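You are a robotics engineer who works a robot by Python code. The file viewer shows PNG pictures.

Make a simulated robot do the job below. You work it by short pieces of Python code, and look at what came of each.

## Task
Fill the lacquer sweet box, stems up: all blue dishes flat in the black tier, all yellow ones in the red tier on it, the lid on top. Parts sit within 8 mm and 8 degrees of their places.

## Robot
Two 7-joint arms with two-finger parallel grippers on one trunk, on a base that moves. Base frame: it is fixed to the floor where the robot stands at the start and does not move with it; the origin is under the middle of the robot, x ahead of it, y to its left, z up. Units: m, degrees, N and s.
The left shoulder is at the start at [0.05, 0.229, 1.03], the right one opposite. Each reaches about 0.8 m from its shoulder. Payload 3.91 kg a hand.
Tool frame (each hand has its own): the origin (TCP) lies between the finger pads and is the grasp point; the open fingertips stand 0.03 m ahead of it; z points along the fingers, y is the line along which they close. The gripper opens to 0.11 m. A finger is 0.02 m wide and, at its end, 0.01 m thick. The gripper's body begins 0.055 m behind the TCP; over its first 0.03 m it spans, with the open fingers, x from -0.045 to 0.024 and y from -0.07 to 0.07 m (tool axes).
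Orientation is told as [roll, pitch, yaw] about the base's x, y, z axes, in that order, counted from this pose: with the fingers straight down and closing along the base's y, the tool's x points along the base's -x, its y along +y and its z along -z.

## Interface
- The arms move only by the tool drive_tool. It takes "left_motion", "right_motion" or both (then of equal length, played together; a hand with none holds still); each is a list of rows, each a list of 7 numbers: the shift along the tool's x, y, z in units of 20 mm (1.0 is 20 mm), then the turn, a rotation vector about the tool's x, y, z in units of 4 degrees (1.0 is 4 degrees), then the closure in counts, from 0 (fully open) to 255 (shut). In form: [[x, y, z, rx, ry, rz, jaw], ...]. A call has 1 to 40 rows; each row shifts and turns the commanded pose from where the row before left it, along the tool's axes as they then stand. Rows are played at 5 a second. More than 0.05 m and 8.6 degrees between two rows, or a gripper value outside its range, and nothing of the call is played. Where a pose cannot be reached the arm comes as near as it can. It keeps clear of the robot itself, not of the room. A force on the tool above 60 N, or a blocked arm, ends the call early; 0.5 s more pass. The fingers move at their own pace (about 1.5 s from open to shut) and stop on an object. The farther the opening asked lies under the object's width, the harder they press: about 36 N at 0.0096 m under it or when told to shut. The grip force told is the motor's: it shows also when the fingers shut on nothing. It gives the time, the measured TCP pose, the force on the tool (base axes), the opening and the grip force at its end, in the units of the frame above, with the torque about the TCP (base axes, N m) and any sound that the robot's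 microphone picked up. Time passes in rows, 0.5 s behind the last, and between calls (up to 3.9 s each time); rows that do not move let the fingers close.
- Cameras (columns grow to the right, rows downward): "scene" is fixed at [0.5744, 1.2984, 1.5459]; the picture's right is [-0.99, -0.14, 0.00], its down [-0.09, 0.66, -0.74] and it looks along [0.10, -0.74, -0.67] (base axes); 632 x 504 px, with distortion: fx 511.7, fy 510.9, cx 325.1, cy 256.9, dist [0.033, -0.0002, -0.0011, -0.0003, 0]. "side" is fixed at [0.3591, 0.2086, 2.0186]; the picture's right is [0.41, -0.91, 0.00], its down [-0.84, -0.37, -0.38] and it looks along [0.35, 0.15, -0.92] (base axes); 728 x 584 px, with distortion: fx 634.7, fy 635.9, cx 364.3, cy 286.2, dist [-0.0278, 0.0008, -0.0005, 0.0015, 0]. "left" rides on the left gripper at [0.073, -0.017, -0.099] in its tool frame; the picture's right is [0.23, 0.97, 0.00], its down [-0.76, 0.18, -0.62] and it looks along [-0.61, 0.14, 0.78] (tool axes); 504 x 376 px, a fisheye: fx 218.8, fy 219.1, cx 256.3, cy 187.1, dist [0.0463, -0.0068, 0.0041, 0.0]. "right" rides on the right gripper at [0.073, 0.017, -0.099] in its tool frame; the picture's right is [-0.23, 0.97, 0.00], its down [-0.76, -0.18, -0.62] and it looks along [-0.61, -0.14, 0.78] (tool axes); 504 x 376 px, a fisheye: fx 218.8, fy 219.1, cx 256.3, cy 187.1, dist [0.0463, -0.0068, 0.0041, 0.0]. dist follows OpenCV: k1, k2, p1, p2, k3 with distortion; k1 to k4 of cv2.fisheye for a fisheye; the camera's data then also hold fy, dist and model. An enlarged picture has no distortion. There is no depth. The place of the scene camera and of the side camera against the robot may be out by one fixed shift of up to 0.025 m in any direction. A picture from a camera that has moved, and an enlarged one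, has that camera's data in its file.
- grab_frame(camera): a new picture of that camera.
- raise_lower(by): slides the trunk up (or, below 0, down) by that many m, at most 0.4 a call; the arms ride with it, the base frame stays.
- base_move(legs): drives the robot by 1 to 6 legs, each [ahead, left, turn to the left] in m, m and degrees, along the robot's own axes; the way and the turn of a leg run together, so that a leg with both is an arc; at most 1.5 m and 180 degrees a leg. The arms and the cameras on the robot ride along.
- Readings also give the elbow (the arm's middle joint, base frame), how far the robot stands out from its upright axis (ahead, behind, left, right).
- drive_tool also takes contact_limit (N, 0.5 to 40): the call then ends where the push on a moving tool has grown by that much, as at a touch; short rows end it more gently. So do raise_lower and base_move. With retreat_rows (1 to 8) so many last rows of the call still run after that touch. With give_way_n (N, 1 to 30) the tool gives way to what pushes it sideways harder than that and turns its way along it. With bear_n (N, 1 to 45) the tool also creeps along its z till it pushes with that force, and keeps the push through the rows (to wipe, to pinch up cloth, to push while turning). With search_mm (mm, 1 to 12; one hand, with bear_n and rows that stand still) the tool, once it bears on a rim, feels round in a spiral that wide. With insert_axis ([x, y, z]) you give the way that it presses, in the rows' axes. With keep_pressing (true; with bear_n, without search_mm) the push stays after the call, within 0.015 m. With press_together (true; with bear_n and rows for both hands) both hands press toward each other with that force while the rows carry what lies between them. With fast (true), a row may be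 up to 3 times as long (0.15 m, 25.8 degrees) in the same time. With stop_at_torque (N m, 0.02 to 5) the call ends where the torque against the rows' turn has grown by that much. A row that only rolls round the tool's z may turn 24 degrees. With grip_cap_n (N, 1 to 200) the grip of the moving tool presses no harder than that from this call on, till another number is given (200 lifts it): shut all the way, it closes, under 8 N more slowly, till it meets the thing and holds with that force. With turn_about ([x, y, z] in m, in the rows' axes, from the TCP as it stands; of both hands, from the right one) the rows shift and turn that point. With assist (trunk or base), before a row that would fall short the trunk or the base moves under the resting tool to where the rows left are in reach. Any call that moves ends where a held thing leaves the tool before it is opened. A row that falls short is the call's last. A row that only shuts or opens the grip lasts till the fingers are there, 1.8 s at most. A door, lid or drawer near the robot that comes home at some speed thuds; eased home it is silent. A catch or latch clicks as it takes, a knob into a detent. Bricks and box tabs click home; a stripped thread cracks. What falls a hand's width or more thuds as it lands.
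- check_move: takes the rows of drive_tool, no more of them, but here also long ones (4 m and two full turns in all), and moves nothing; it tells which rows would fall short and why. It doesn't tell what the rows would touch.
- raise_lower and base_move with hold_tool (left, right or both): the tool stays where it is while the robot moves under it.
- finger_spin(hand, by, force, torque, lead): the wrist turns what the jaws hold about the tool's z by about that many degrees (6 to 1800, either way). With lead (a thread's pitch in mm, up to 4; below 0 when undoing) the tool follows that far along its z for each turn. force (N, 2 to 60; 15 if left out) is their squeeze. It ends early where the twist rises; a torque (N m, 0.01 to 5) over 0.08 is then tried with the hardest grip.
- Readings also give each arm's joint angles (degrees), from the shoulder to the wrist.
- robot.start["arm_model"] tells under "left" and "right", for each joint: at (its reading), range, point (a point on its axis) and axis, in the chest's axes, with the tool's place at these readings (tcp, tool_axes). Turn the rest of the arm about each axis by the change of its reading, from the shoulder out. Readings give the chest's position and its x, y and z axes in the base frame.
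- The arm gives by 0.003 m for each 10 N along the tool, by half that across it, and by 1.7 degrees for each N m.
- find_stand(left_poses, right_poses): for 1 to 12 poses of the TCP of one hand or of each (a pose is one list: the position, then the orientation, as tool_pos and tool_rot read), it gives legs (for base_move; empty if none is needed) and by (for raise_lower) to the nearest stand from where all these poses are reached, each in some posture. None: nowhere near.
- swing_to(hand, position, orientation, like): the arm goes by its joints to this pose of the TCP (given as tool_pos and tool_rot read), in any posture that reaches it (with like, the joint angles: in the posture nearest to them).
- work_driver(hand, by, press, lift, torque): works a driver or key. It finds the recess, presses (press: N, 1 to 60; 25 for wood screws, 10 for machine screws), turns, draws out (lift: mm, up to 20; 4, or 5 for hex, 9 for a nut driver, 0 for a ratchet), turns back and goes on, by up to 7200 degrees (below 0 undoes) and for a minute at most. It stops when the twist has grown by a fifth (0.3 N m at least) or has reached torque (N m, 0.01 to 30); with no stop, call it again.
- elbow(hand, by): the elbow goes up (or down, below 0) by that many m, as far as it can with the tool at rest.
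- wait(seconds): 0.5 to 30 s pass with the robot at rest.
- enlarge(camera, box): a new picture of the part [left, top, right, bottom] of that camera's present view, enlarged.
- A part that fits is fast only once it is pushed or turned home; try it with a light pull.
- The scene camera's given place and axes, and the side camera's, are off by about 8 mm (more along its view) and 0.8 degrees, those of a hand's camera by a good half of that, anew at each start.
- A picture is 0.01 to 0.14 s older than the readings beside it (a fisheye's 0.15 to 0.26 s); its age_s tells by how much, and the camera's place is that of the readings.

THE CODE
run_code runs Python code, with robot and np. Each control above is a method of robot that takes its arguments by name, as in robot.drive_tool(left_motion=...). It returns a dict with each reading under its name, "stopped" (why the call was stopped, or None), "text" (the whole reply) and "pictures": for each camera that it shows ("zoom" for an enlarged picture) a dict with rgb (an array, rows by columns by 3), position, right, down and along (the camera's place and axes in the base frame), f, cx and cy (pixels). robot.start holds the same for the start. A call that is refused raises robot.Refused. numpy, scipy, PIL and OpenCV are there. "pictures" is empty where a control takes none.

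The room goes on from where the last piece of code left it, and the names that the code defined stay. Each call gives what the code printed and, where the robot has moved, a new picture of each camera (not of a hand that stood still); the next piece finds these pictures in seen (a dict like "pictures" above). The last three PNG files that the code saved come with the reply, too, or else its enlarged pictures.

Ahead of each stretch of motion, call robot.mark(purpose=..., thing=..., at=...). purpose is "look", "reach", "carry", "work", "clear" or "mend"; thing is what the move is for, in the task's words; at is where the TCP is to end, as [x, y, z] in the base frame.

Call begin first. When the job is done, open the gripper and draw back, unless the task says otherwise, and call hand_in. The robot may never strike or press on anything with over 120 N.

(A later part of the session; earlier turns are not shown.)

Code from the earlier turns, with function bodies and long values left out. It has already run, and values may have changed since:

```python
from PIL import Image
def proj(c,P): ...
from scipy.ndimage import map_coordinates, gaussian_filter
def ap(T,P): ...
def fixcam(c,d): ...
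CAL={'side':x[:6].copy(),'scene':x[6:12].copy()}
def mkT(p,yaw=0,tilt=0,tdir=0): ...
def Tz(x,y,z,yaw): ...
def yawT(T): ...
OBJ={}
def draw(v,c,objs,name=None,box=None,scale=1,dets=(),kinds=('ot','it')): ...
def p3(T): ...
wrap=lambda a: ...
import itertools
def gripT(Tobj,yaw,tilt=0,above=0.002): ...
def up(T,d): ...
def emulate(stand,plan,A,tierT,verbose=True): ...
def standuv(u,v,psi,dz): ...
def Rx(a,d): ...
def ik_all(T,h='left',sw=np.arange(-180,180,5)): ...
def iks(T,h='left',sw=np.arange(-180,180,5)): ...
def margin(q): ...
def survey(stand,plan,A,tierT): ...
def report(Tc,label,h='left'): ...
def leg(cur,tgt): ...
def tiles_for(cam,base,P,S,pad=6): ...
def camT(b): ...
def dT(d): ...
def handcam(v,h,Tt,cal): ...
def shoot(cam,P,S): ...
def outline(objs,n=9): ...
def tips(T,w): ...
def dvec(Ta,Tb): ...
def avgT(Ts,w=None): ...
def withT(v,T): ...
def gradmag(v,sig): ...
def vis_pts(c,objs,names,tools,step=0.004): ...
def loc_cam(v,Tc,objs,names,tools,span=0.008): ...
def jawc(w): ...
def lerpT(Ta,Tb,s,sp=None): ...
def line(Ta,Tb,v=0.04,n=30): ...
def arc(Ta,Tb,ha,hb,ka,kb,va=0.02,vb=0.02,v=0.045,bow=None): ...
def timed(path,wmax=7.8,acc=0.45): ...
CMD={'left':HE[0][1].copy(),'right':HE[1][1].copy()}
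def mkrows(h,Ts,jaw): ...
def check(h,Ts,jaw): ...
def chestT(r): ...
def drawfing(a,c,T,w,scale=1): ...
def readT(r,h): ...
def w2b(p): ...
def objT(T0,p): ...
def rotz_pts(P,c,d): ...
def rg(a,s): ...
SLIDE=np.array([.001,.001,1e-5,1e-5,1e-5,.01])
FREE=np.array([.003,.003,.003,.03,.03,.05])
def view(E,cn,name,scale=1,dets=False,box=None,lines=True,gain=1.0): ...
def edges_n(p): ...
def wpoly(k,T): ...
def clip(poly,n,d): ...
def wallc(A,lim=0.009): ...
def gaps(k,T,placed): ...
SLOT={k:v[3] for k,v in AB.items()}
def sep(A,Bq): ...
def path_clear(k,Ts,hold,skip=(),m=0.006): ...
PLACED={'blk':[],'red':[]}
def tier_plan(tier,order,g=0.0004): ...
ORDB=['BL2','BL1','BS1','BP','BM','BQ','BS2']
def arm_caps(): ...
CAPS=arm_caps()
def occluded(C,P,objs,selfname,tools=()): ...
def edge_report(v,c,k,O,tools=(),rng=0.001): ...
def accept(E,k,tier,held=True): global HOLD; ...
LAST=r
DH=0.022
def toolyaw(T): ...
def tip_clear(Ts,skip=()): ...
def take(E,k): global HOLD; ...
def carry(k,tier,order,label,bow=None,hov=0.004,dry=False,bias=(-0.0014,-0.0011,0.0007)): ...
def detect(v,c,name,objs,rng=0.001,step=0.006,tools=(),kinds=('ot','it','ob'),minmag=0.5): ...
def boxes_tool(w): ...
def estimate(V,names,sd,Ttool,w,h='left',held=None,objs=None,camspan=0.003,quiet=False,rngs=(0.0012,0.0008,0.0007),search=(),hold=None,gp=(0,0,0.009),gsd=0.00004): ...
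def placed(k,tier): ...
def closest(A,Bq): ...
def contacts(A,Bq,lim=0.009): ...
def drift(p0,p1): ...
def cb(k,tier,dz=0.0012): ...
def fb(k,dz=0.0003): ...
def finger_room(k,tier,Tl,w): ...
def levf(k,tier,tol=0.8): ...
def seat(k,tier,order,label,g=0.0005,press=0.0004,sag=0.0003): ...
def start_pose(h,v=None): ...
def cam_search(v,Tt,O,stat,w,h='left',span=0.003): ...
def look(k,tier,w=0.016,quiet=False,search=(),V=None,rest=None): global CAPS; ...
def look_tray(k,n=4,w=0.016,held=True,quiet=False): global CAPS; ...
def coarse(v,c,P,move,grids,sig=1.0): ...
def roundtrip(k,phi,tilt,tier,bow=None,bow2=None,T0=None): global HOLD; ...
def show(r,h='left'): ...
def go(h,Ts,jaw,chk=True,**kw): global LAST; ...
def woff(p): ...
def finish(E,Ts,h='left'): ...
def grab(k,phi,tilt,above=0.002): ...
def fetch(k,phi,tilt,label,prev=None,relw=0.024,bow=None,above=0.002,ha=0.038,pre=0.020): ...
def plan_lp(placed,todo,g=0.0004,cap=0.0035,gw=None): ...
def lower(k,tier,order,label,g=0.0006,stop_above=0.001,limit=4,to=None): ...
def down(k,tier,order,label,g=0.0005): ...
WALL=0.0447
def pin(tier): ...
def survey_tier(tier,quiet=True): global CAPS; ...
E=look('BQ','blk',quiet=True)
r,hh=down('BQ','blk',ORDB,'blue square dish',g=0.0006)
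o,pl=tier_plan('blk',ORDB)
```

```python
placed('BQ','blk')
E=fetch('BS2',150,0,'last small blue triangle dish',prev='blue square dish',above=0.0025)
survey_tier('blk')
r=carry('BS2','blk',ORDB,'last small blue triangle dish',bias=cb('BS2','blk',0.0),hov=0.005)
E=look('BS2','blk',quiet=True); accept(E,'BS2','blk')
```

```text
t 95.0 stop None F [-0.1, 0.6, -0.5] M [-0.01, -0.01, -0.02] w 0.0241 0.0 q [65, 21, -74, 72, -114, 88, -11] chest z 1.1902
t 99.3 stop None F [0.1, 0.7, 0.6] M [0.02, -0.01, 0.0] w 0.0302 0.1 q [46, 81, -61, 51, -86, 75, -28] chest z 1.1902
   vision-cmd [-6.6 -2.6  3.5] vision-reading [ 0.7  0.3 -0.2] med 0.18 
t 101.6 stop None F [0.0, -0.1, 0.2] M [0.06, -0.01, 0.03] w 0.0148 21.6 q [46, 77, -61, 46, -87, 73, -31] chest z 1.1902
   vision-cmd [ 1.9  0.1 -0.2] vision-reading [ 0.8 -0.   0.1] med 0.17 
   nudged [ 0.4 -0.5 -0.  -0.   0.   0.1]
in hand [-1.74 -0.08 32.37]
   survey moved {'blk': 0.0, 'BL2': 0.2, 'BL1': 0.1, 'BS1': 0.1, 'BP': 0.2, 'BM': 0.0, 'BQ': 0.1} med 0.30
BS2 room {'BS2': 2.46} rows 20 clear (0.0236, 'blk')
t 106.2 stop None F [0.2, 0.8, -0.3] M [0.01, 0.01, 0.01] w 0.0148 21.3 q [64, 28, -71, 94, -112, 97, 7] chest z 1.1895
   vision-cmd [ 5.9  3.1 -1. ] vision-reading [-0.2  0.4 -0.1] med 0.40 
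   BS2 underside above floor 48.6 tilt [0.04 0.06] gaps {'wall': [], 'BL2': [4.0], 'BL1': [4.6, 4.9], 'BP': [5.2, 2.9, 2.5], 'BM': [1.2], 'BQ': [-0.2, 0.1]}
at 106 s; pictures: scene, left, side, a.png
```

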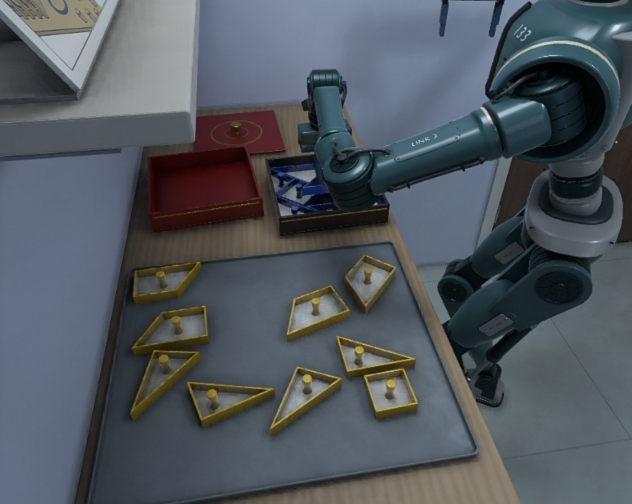

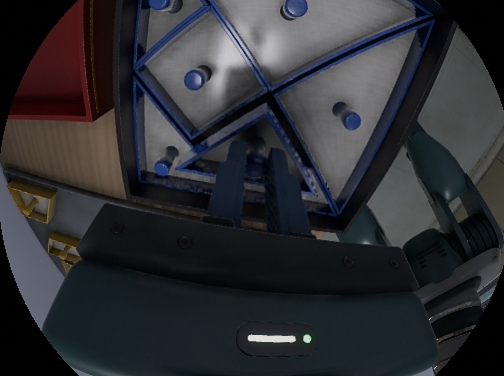

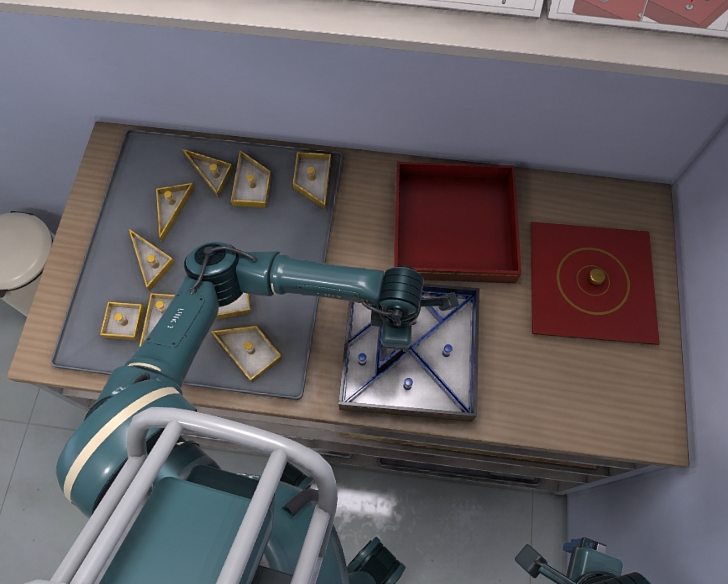

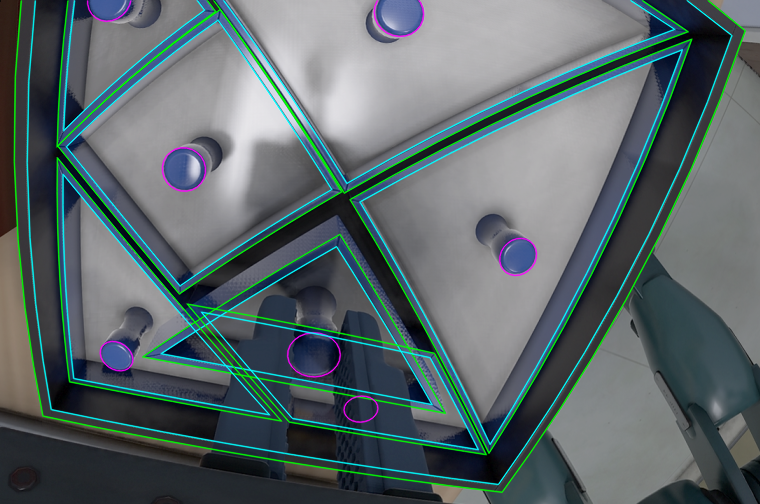

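```python
def mingap(k,tier):
    Ti=np.linalg.inv(OBJ[tier]); g=gaps(k,Ti@OBJ[k],{m:Ti@OBJ[m] for m in PLACED[tier]})
    return min([min(v) for m,v in g.items() if m!='wall' and v]+[9])
r=lower('BS2','blk',ORDB,'last small blue triangle dish',to=True)
E=look('BS2','blk',quiet=True); accept(E,'BS2','blk')
assert E['ok'] and not r['stopped'] and mingap('BS2','blk')>0.8
r,hh=down('BS2','blk',ORDB,'last small blue triangle dish',g=0.0018)
```

```text
room 2.28 corr mm [-3.6 -0.8  0. ] at rims {'wall': [], 'BL2': [2.4], 'BL1': [2.3, 2.4], 'BP': [2.3, 2.3], 'BM': [3.5], 'BQ': [2.6, 3.2]} final {'wall': [], 'BL2': [2.8], 'BL1': [1.9, 2.1], 'BP': [2.0, 1.9], 'BM': [3.9], 'BQ': [3.5, 3.9]}
t 108.4 stop None F [-1.0, -0.3, 0.4] M [0.0, 0.01, 0.02] w 0.0148 21.2 q [63, 27, -73, 93, -114, 95, 7] chest z 1.1895
   vision-cmd [-0.8 -2.   0.6] vision-reading [-0.2  0.2  0. ] med 0.37 
   BS2 underside above floor 26.1 tilt [0.11 0.14] gaps {'wall': [], 'BL2': [1.4], 'BL1': [-0.1, -0.1], 'BP': [3.9, 4.1], 'BM': [5.7], 'BQ': [3.0, 2.4]}
Traceback (most recent call last):
  File "code63", line 7, in <module>
    assert E['ok'] and not r['stopped'] and mingap('BS2','blk')>0.8
           ^^^^^^^^^^^^^^^^^^^^^^^^^^^^^^^^^^^^^^^^^^^^^^^^^^^^^^^^
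AssertionError
at 108 s; pictures: scene, left, side, a.png
```

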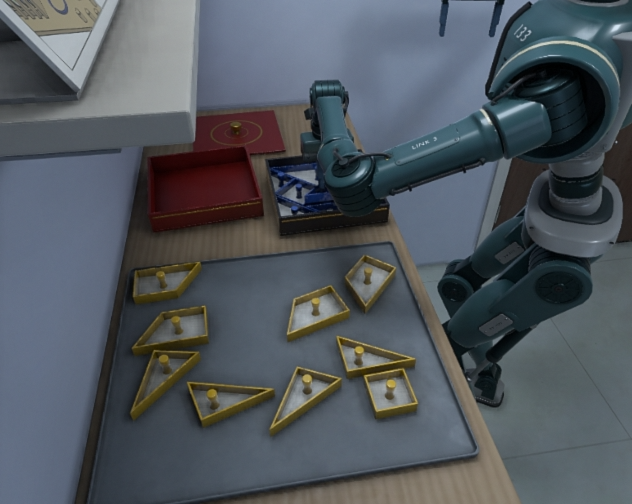

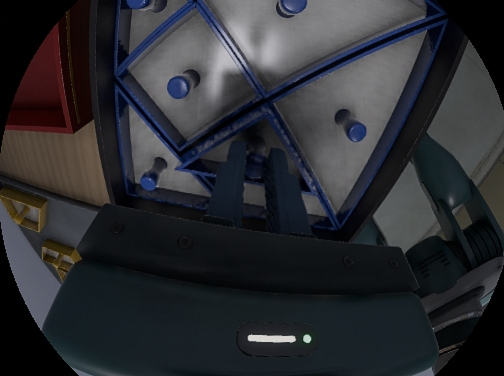

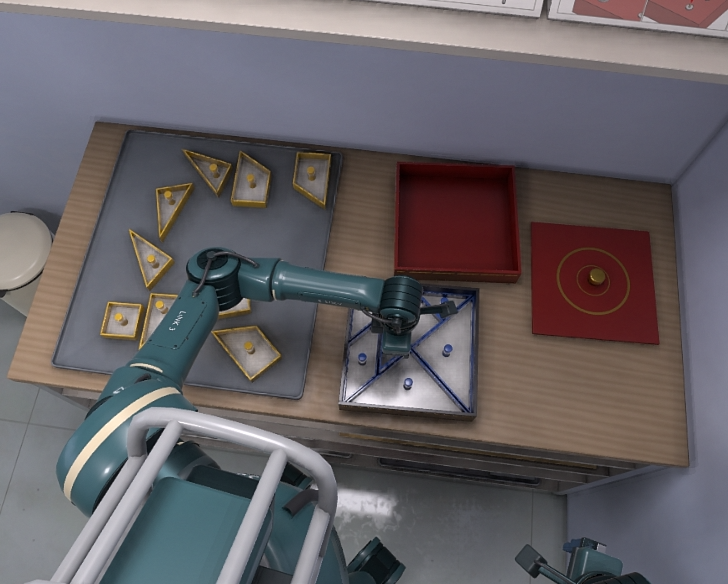

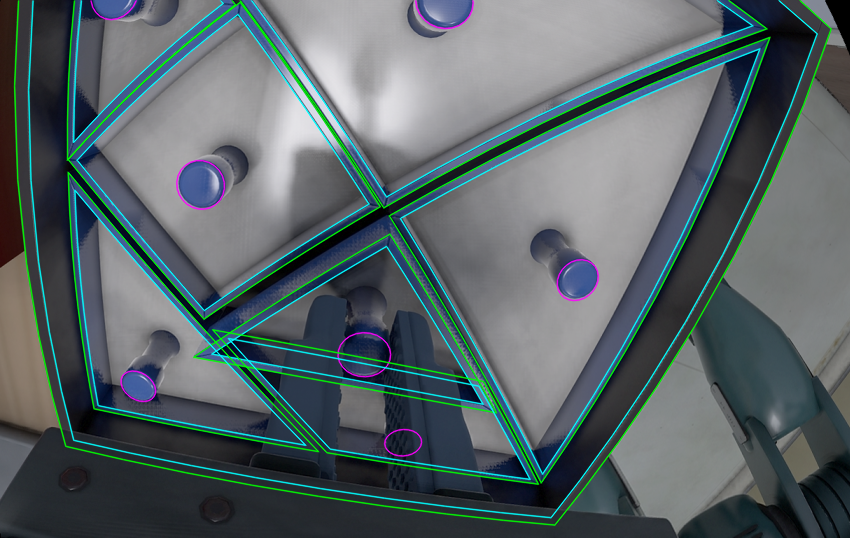

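```python
def lineup(k,tier,order,label,g=0.0006):
    o,pl=tier_plan(tier,order,g); Tfin,Te,room,Tm=o[k]; zf=-WALL+DH; lev,z0=levf(k,tier); z=max(zf+DH+0.0016,z0-0.002)
    T=lev(Tm,z); print('line up',((T-CMD['left'])[:3,3]*1000).round(1))
    robot.mark(purpose='carry',thing=label,at=w2b(lev(Tfin,zf)[:3,3]))
    r=go('left',[lerpT(CMD['left'],T,0.6),T,T,T],255,contact_limit=4)
    E=look(k,tier,quiet=True); accept(E,k,tier); assert E['ok'] and not r['stopped']; return E
E=lineup('BS2','blk',ORDB,'last small blue triangle dish')
assert mingap('BS2','blk')>0.8
r,hh=down('BS2','blk',ORDB,'last small blue triangle dish',g=0.0018)
```

```text
line up [ 1.1  2.2 -2. ]
t 109.4 stop None F [0.2, -0.1, -0.3] M [0.03, -0.01, -0.01] w 0.0148 21.3 q [62, 28, -72, 94, -114, 95, 7] chest z 1.1895
   vision-cmd [-0.   0.3  1.4] vision-reading [-0.1  0.3  0.1] med 0.39 
   BS2 underside above floor 25.4 tilt [0.17 0.01] gaps {'wall': [], 'BL2': [2.8], 'BL1': [2.9, 3.1], 'BP': [2.0, 1.9], 'BM': [2.9], 'BQ': [2.6, 3.1]}
room 2.32 corr mm [-0.4 -0.5  0. ] at rims {'wall': [], 'BL2': [2.4], 'BL1': [2.3, 2.4], 'BP': [2.3, 2.3], 'BM': [3.5], 'BQ': [2.7, 3.3]} final {'wall': [], 'BL2': [2.8], 'BL1': [2.0, 2.1], 'BP': [2.1, 2.0], 'BM': [3.9], 'BQ': [3.5, 4.0]}
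t 111.4 stop None F [-0.3, 0.7, -0.1] M [0.02, -0.05, -0.02] w 0.0148 21.2 q [60, 27, -74, 92, -116, 92, 6] chest z 1.1895
   vision-cmd [0.2 1.7 0.2] vision-reading [ 0.2  0.7 -0.1] med 0.39 
   BS2 underside above floor -0.1 tilt [-0.32 -0.27] gaps {'wall': [], 'BL2': [4.5], 'BL1': [3.7, 3.7], 'BP': [0.5, 0.6], 'BM': [2.2], 'BQ': [3.9, 4.4]}
at 111 s; pictures: scene, left, side, a.png
```

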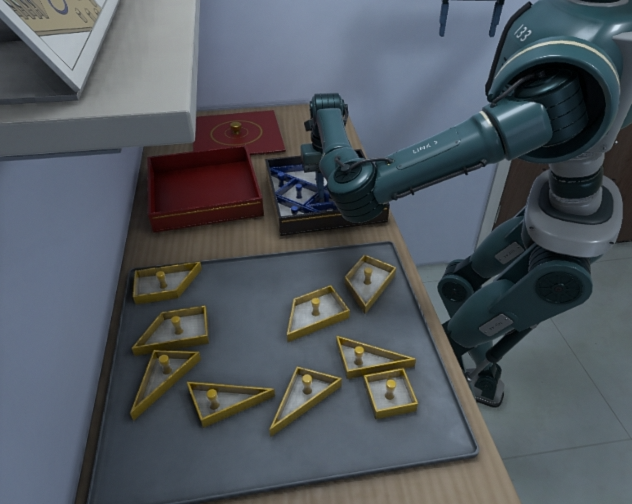

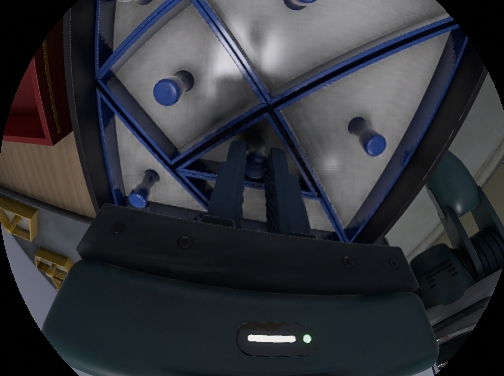

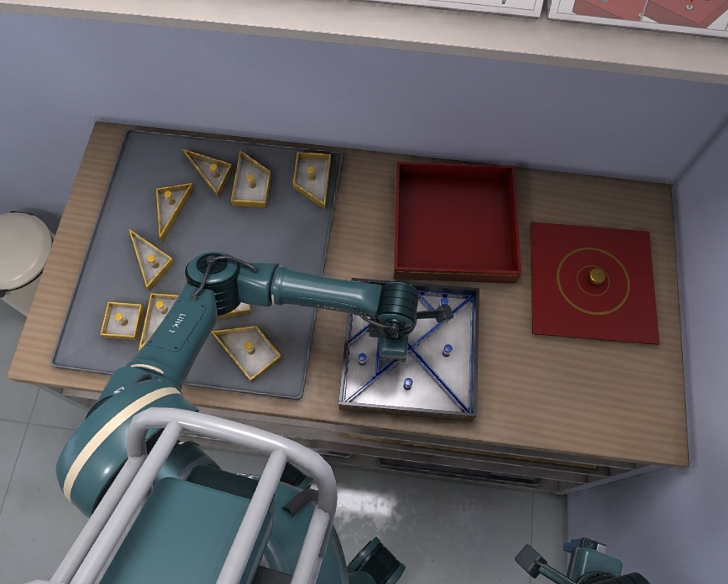

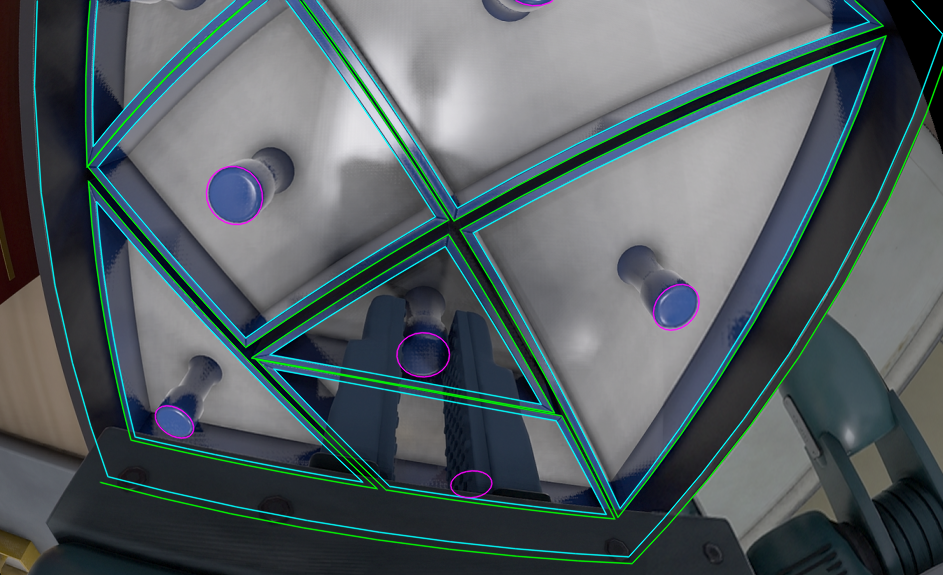

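```python
placed('BS2','blk')
def wallgrip(Tt,tilt,depth=0.034):
    yaw=yawT(Tt); T=mkT([0,0,0],yaw+180,tilt,yaw); c=ap(Tt,[0,0.1226,-depth/2])[0]
    T[:3,3]=c+T[:3,2]*(depth/2/np.cos(np.radians(tilt))-0.03); return T
TIERH=0.0500
for tilt in(18,22,26):
    G=wallgrip(OBJ['red'],tilt); Hd=np.linalg.inv(G)@OBJ['red']; Tp=up(OBJ['blk'],TIERH)@np.linalg.inv(Hd)
    T0=CMD['left']; Gp=up(G,0.046); A=timed(arc(T0,Gp,0.038,0.018,0.03,0.025)); Bp=timed(arc(G,up(Tp,0.016),0.075,0.015,0.02,0.015))
    print(tilt,len(A),len(Bp),check('left',A[1::2]+[Gp,G]+Bp[1::2]+[Tp],200)); report(np.linalg.inv(chestT(LAST))@G,'grip')
```

```text
18 17 13 every row is in reach
grip d 0.602 swivel -25 140 low -10 [62, -2, 10, 27, 160, 74, 37]
22 17 13 every row is in reach
grip d 0.594 swivel -25 140 low -10 [57, -3, 9, 35, 157, 74, 38]
26 17 13 every row is in reach
grip d 0.586 swivel -25 140 low -5 [53, -3, 4, 40, 159, 73, 40]
at 111 s; pictures: scene, side
```

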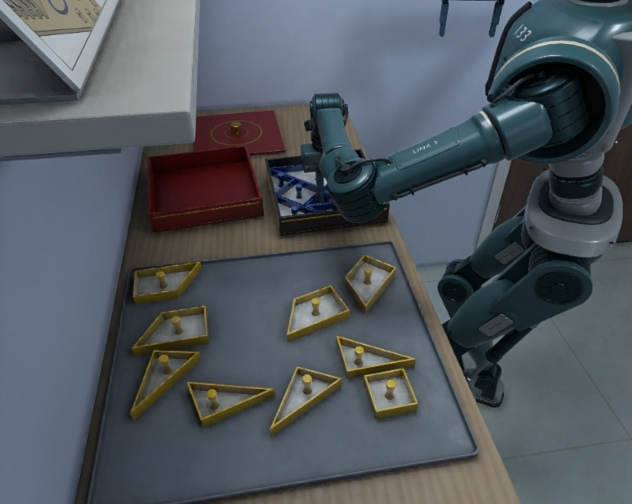

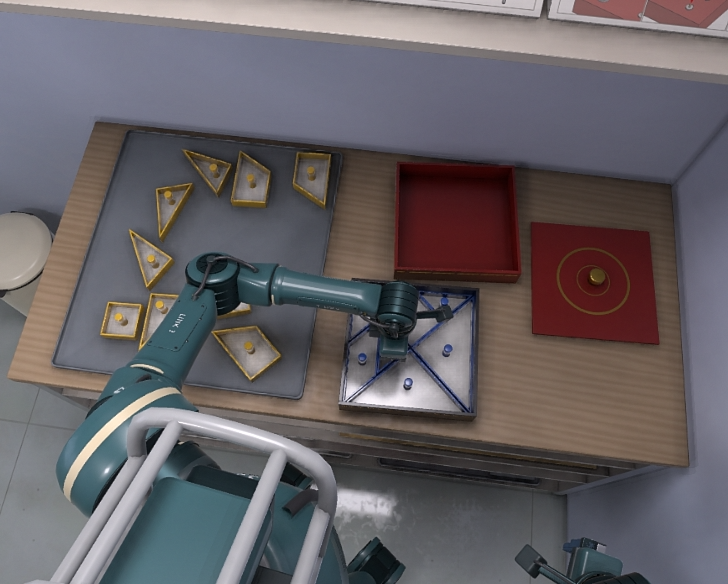

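```python
G=wallgrip(OBJ['red'],28); Gp=up(G,0.050); Gp[:3,3]+=drift(CMD['left'][:3,3],G[:3,3]); T0=CMD['left']
Ts=timed(arc(T0,Gp,0.038,0.015,0.035,0.025,va=0.02,vb=0.014)); print(len(Ts),tip_clear(Ts[:-1]))
jw=[jawc(0.024) if np.linalg.norm((T-T0)[:3,3])<0.03 else jawc(0.024) for T in Ts]
assert 'short' not in check('left',Ts,jw)
robot.mark(purpose='clear',thing='last small blue triangle dish',at=w2b(T0[:3,3])); go('left',[T0],jawc(0.024),chk=False)
robot.mark(purpose='reach',thing='red tier',at=w2b(G[:3,3]))
r=go('left',Ts+[Gp,Gp],jw+jw[-2:],chk=False)
def look_gen(nm,sd,w,h='left',held=None,hold=None,gp=(0,0,0),gsd=0.0003,stat=None,quiet=False,V=None,O=None,Sh=3):
    global CAPS
    CAPS=arm_caps(); O=dict(O or OBJ); Pn=outline({m:O[m] for m in nm})
    V=V or {h:shoot(h,Pn,Sh),'side':shoot('side',Pn,5),'scene':shoot('scene',Pn,5)}
    Ts=start_pose(h,V[h]); Tt=cam_search(V[h],Ts,O,stat or [m for m in nm if m!=held],w,h)
    E=finish(estimate(V,nm,sd,Tt,w,h=h,held=held,objs=O,camspan=0,quiet=quiet,hold=hold,gp=gp,gsd=gsd),Ts,h); view(E,h,'a.png',0.7,gain=1.4); return E
nm=['red','YQ2','blk']; E=look_gen(nm,{m:SLIDE for m in nm},0.024)
survey_tier('blk',quiet=False)
Ti=np.linalg.inv(OBJ['blk']); pl={m:Ti@OBJ[m] for m in PLACED['blk']}
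for m in pl: print(m,dvec(SLOT[m],pl[m])[[0,1,5]].round(1))
```

```text
18 (0.0247, 'blk')
t 112.0 stop None F [-0.2, -0.2, -0.4] M [-0.01, 0.04, -0.01] w 0.0239 0.1 q [60, 27, -74, 92, -116, 92, 6] chest z 1.1895
t 116.1 stop None F [0.3, -0.5, 0.2] M [0.01, 0.0, 0.01] w 0.0239 0.1 q [68, 19, -65, 47, -143, 76, 66] chest z 1.1895
tool-cmd mm [-0.   -0.04  0.02] deg [0.01 0.   0.  ] med 0.25
   red d [ 0. -0. -0.] 0.01  left n304 0.16 side n356 0.04 scene n363 0.33
   YQ2 d [-0.  0.  0.] 0.03  left n135 0.07 side n180 0.03 scene n180 0.11
   blk d [0.1 0.  0. ] 0.01  side n477 0.20 scene n260 0.17
   vision-cmd [-0.2  0.4 -1. ] vision-reading [0.7 0.9 0.7] med 0.25 
   blk d [0.1 0.  0. ] -0.00  side n476 0.20 scene n261 0.17
   BL2 d [-0.  0. -0.] 0.01  side n273 0.12 scene n61 0.28
   BL1 d [-0.2 -0.2 -0. ] -0.21  side n196 0.24 scene n26 0.22
   BS1 d [-0.  0. -0.] -0.11  side n116 0.05 scene n69 0.19
   BP d [-0.3  0.1 -0. ] -0.06  side n167 0.16 scene n56 0.23
   BM d [0. 0. 0.] -0.04  side n168 0.07 scene n82 0.19
   BQ d [-0.1 -0.2 -0. ] -0.05  side n158 0.07 scene n107 0.09
   BS2 d [-0.2 -0.1  0. ] -0.29  side n132 0.12 scene n53 0.19
   survey moved {'blk': 0.1, 'BL2': 0.1, 'BL1': 0.2, 'BS1': 0.0, 'BP': 0.3, 'BM': 0.0, 'BQ': 0.2, 'BS2': 0.2} med 0.36
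BL2 [-0.4  0.5  0.1]
BL1 [ 0.9  0.3 -0.2]
BS1 [-0.2  0.6 -0.1]
BP [ 1.   0.5 -0.1]
BM [-0.2 -0.5 -0. ]
BQ [-1.6  1.  -0.2]
BS2 [ 1.5  0.7 -0.2]
at 116 s; pictures: scene, left, side, a.png
```

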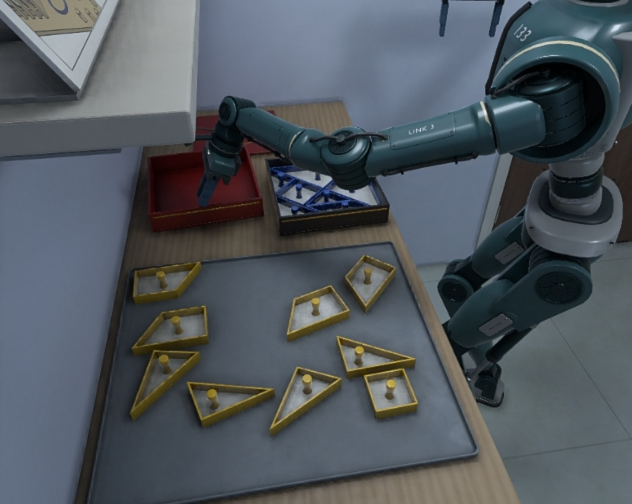

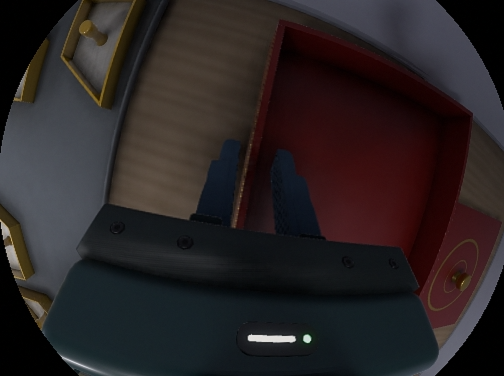

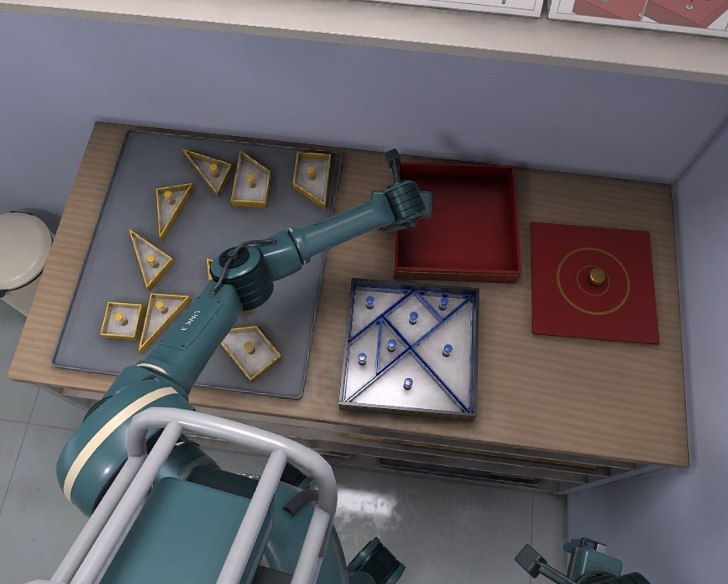

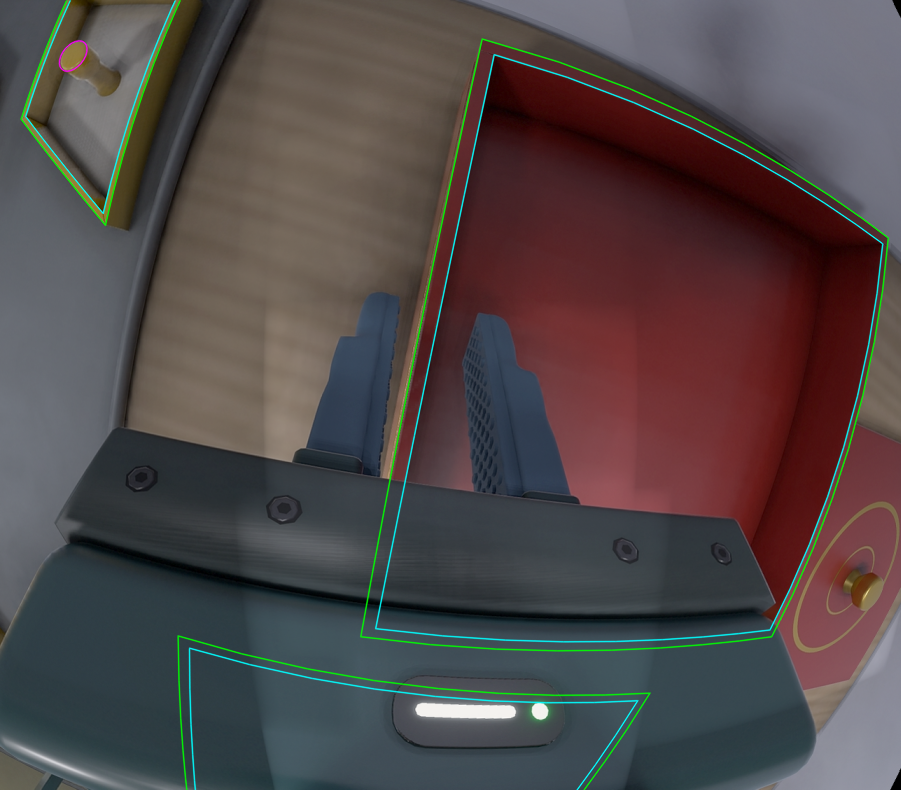

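```python
zz=robot.enlarge(camera='side',box=[330,270,490,425])['pictures']['zoom']; Image.fromarray(zz['rgb']).save('b.png')
for m in E['names']: OBJ[m]=E['O'][m]
CMD['left']=E['Tt'].copy(); G=wallgrip(OBJ['red'],28)
Ts=timed(line(CMD['left'],G,0.012))
robot.mark(purpose='reach',thing='red tier',at=w2b(G[:3,3]))
r=go('left',Ts+[G,G],[jawc(0.024)]*len(Ts)+[jawc(0.024),255],grip_cap_n=200)
nm=['red','YQ2']; E=look_gen(nm,{'red':SLIDE*3,'YQ2':SLIDE},0.006,held='red',stat=nm)
for m in E['names']: OBJ[m]=E['O'][m]
CMD['left']=E['Tt'].copy(); HOLD=np.linalg.inv(E['Tt'])@OBJ['red']; print(dvec(G,E['Tt']))
```

```text
t 118.2 stop None F [1.6, -1.4, 0.5] M [0.02, 0.02, -0.11] w 0.0057 36.2 q [65, 17, -66, 42, -144, 69, 66] chest z 1.1895
tool-cmd mm [-0.09  0.22 -0.12] deg [-0.02  0.02 -0.01] med 0.2
   red d [-0.2  0.1 -0.1] 0.07  left n233 0.11 side n376 0.05 scene n259 0.28
   YQ2 d [-0. -0.  0.] -0.02  left n102 0.08 side n180 0.03 scene n180 0.12
   vision-cmd [-1.4 -0.6  1.3] vision-reading [1.2 0.8 0.5] med 0.20 
[-0.7404 -0.0005 -1.8872 -0.0343  0.0826  0.0712]
at 118 s; pictures: scene, left, side, b.png, a.png
```

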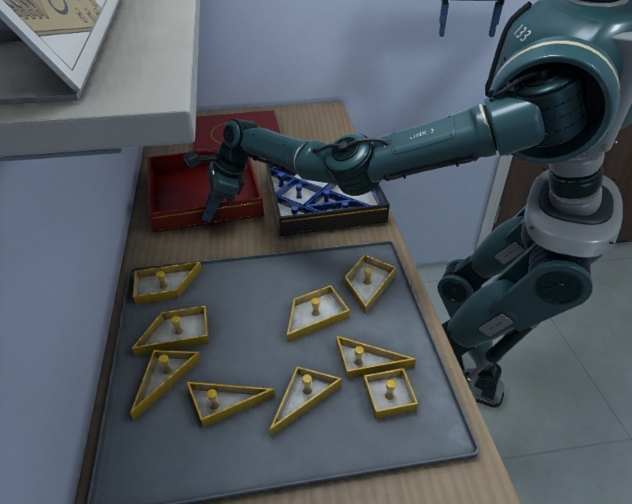

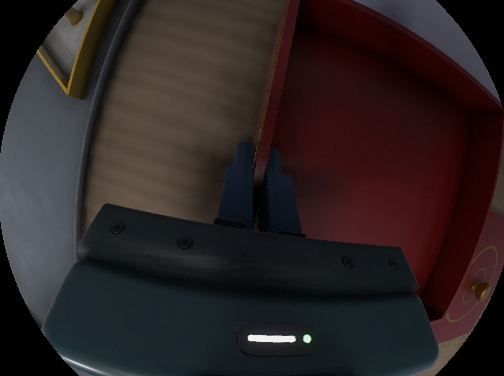

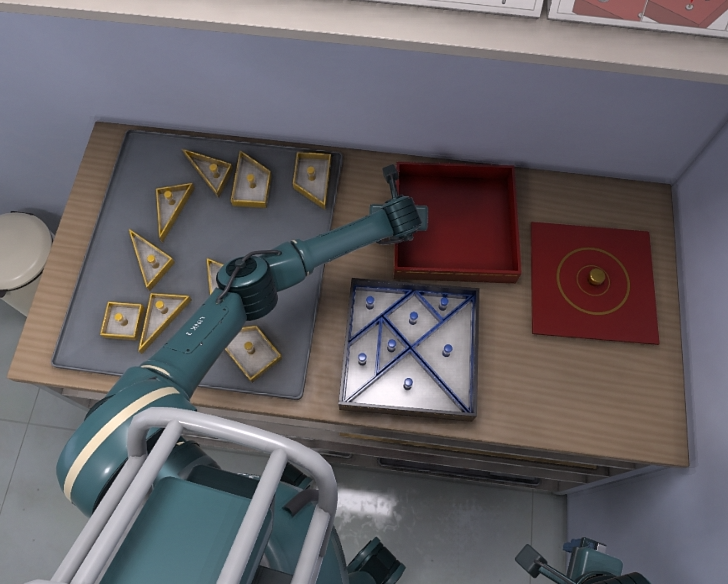

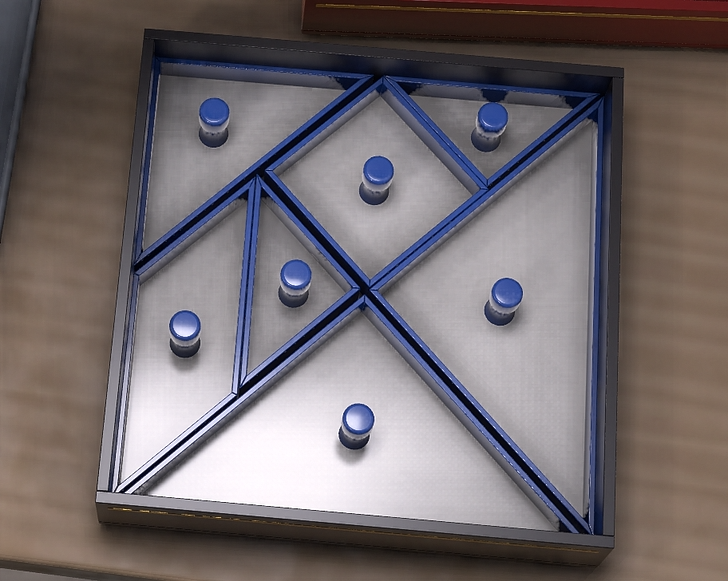

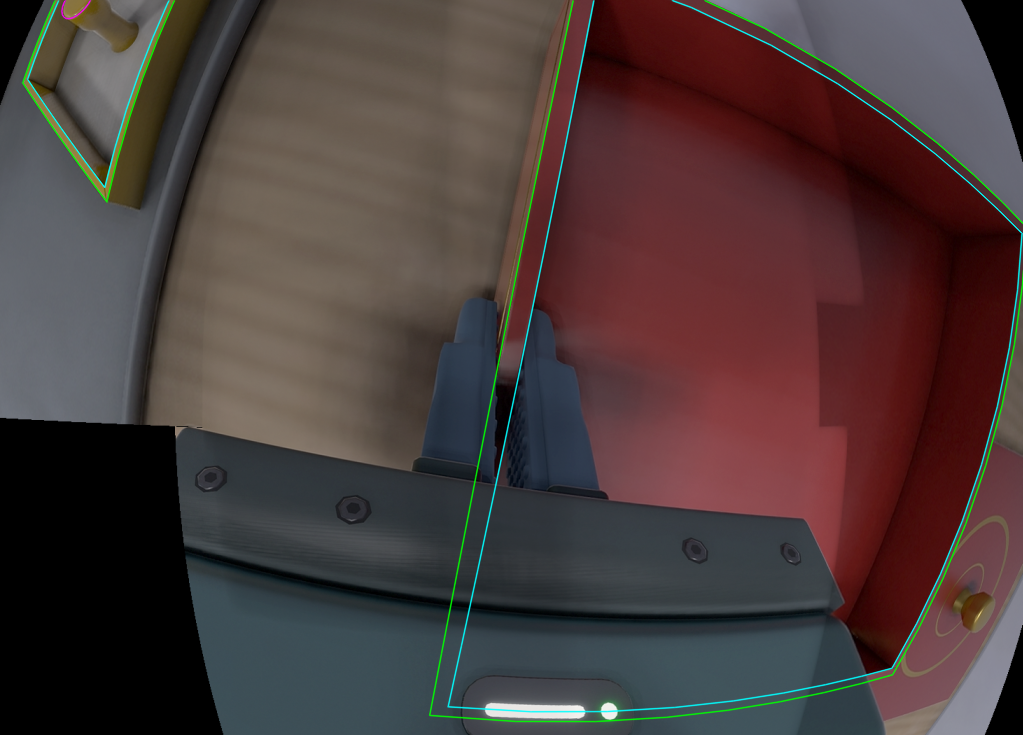

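```python
Tp=up(OBJ['blk'],TIERH)@np.linalg.inv(HOLD)
robot.mark(purpose='carry',thing='red tier',at=w2b(Tp[:3,3]))
T1=up(CMD['left'],0.04); Ts=timed(line(CMD['left'],T1,0.009))
r=go('left',Ts+[T1]*3,255)
O=dict(OBJ); O['red']=CMD['left']@HOLD; CAPS=arm_caps()
Pn=outline({'red':O['red'],'YQ2':O['YQ2']}); V={'left':shoot('left',Pn,3),'side':shoot('side',Pn,5),'scene':shoot('scene',Pn,5)}
draw(V['side'],fixcam(V['side'],CAL['side']),{'red':O['red']},'b.png'); draw(V['scene'],fixcam(V['scene'],CAL['scene']),{'red':O['red']},'c.png',scale=1.3);
```

```text
t 120.8 stop None F [-1.1, 0.4, -4.9] M [0.58, 0.28, -0.01] w 0.0057 36.2 q [67, 20, -65, 49, -143, 75, 67] chest z 1.1894
at 121 s; pictures: scene, left, side, b.png, c.png
```

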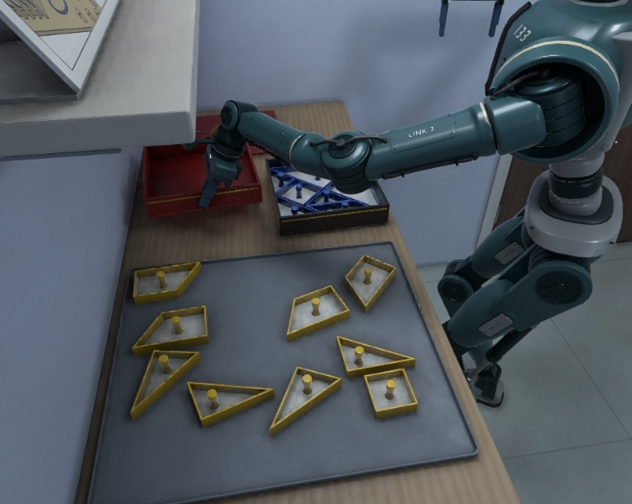

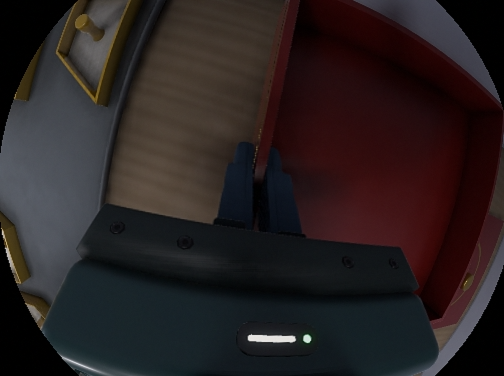

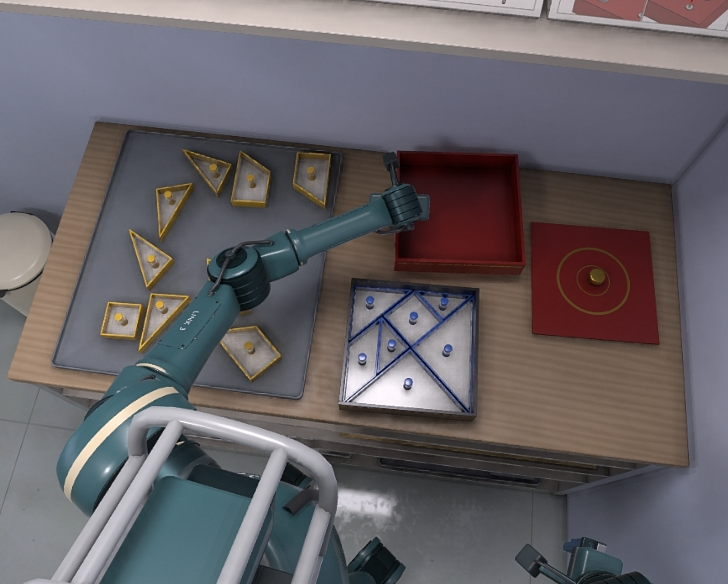

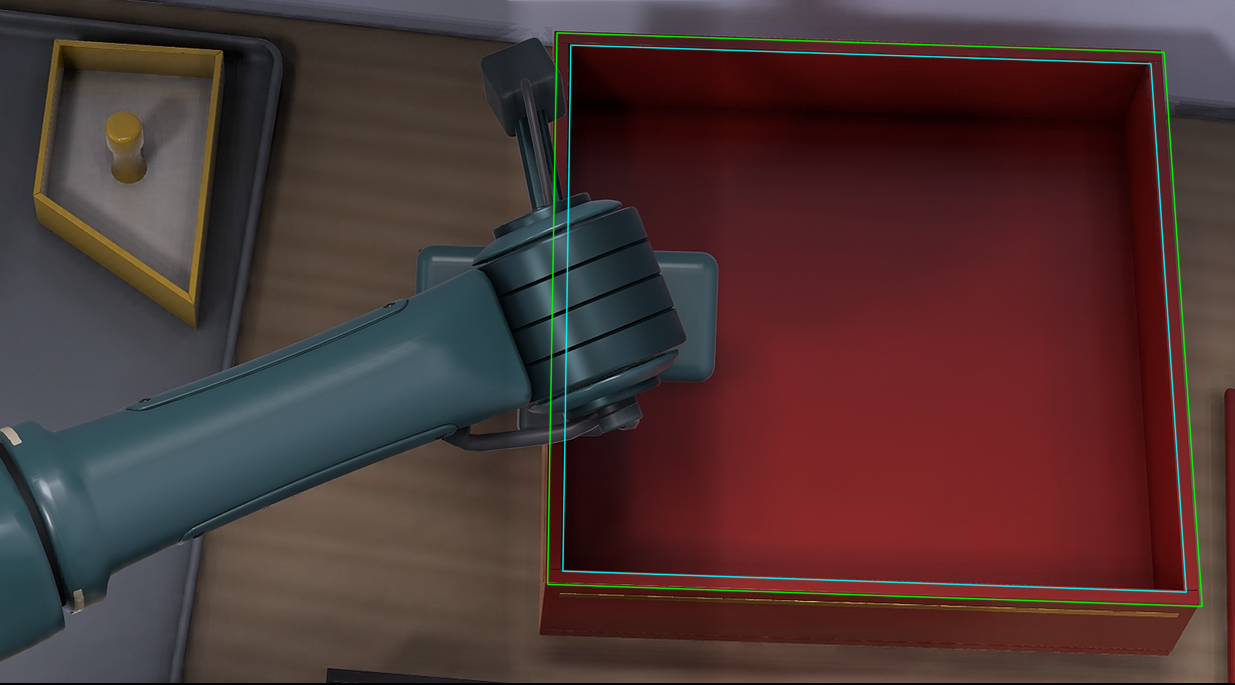

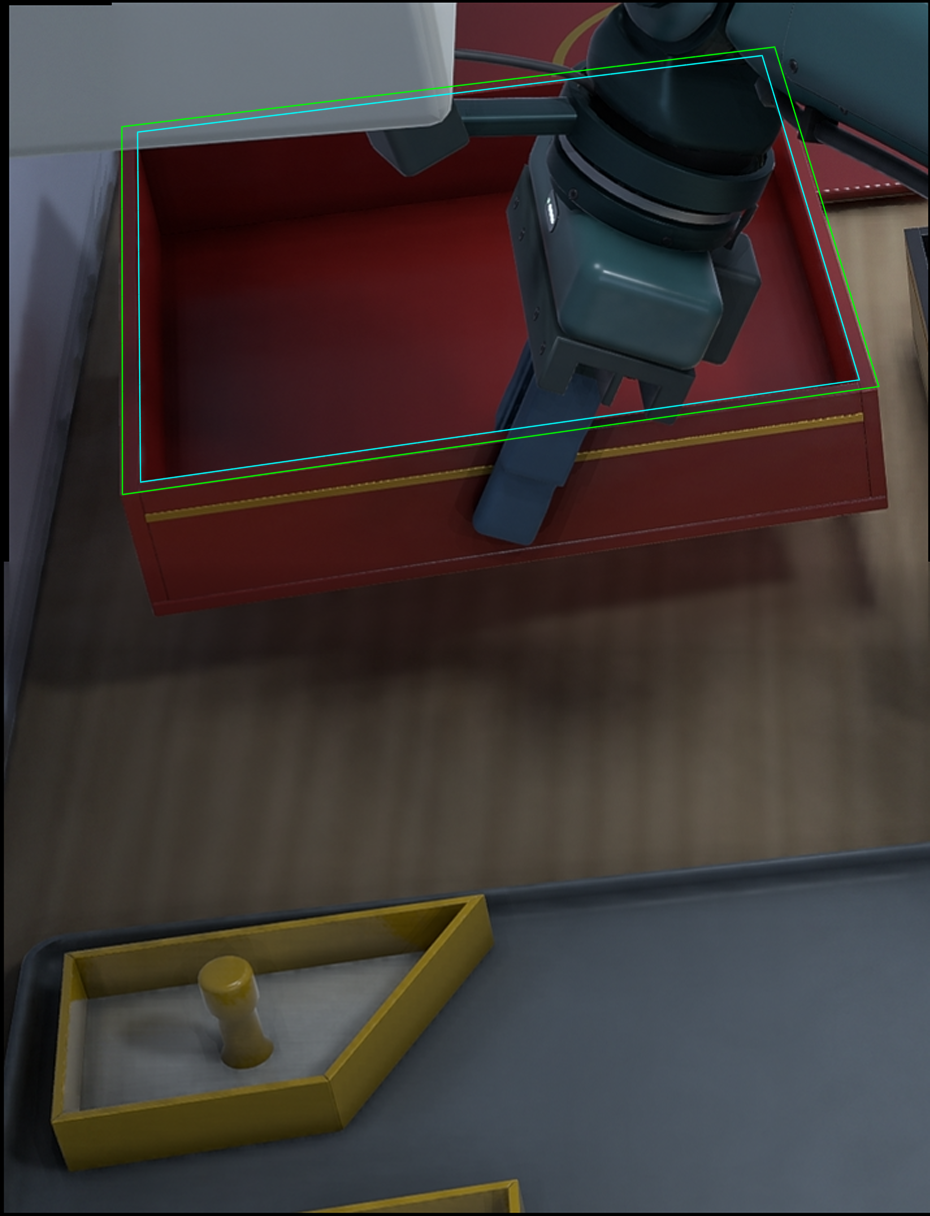

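```python
def obj_search(V,k,O,tools,cams=('side','scene'),span=0.003,tilt=1.0):
    T=O[k]; dat=[]
    for cn in cams:
        c=fixcam(V[cn],CAL[cn]); dat.append((c,gradmag(V[cn],1.5),ap(np.linalg.inv(T),vis_pts(c,O,[k],tools,0.008))))
    def score(T):
        s=0
        for c,gm,P in dat:
            uv=proj(c,ap(T,P)); s+=map_coordinates(gm,[uv[:,1],uv[:,0]],order=1,mode='constant').sum()
        return s
    best=max(((score(objT(T,np.r_[d[:3],np.radians(d[3:])])),d) for d in itertools.product(rg(span,.001),rg(span,.001),rg(span,.001),rg(tilt,.5),[0],[-.4,0,.4])),key=lambda a:a[0])
    T=objT(T,np.r_[best[1][:3],np.radians(best[1][3:])])
    best=max(((score(objT(T,np.r_[d[:3],np.radians(d[3:])])),d) for d in itertools.product(*[[-.0005,0,.0005]]*3,*[[-.25,0,.25]]*3)),key=lambda a:a[0])
    return objT(T,np.r_[best[1][:3],np.radians(best[1][3:])])
def look_held(k,others,w,h='left',V=None,cams=('side','scene')):
    global CAPS,HOLD
    CAPS=arm_caps(); O=dict(OBJ); Ts=start_pose(h); O[k]=Ts@HOLD; nm=[k]+others; Pn=outline({m:O[m] for m in nm})
    V=V or {'side':shoot('side',Pn,5),'scene':shoot('scene',Pn,5)}
    O[k]=obj_search(V,k,O,[(Ts,w)],cams); sd={m:SLIDE for m in others}; sd[k]=FREE
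    E=estimate(V,nm,sd,Ts,w,h=h,objs=O); T=E['O'][k]
    print('   vs reading',((T-Ts@HOLD)[:3,3]*1000).round(1),'vs cmd',((T-CMD[h]@HOLD)[:3,3]*1000).round(1),'tilt',np.degrees(T[:2,2]).round(2),'z',T[2,3].round(4))
    view(E,'side','b.png',1.2,gain=1.3); view(E,'scene','c.png',1.2,gain=1.4)
    return E
E=look_held('red',[],0.006,V={c:V[c] for c in('side','scene')})
```

```text
red d [ 0.1 -0.  -0. ] 0.04  side n376 0.03 scene n214 0.15
   vs reading [0.6 1.  0.5] vs cmd [ 0.4  1.3 -0.1] tilt [-0.13 -0.11] z 0.8962
at 121 s; pictures: b.png, c.png
```

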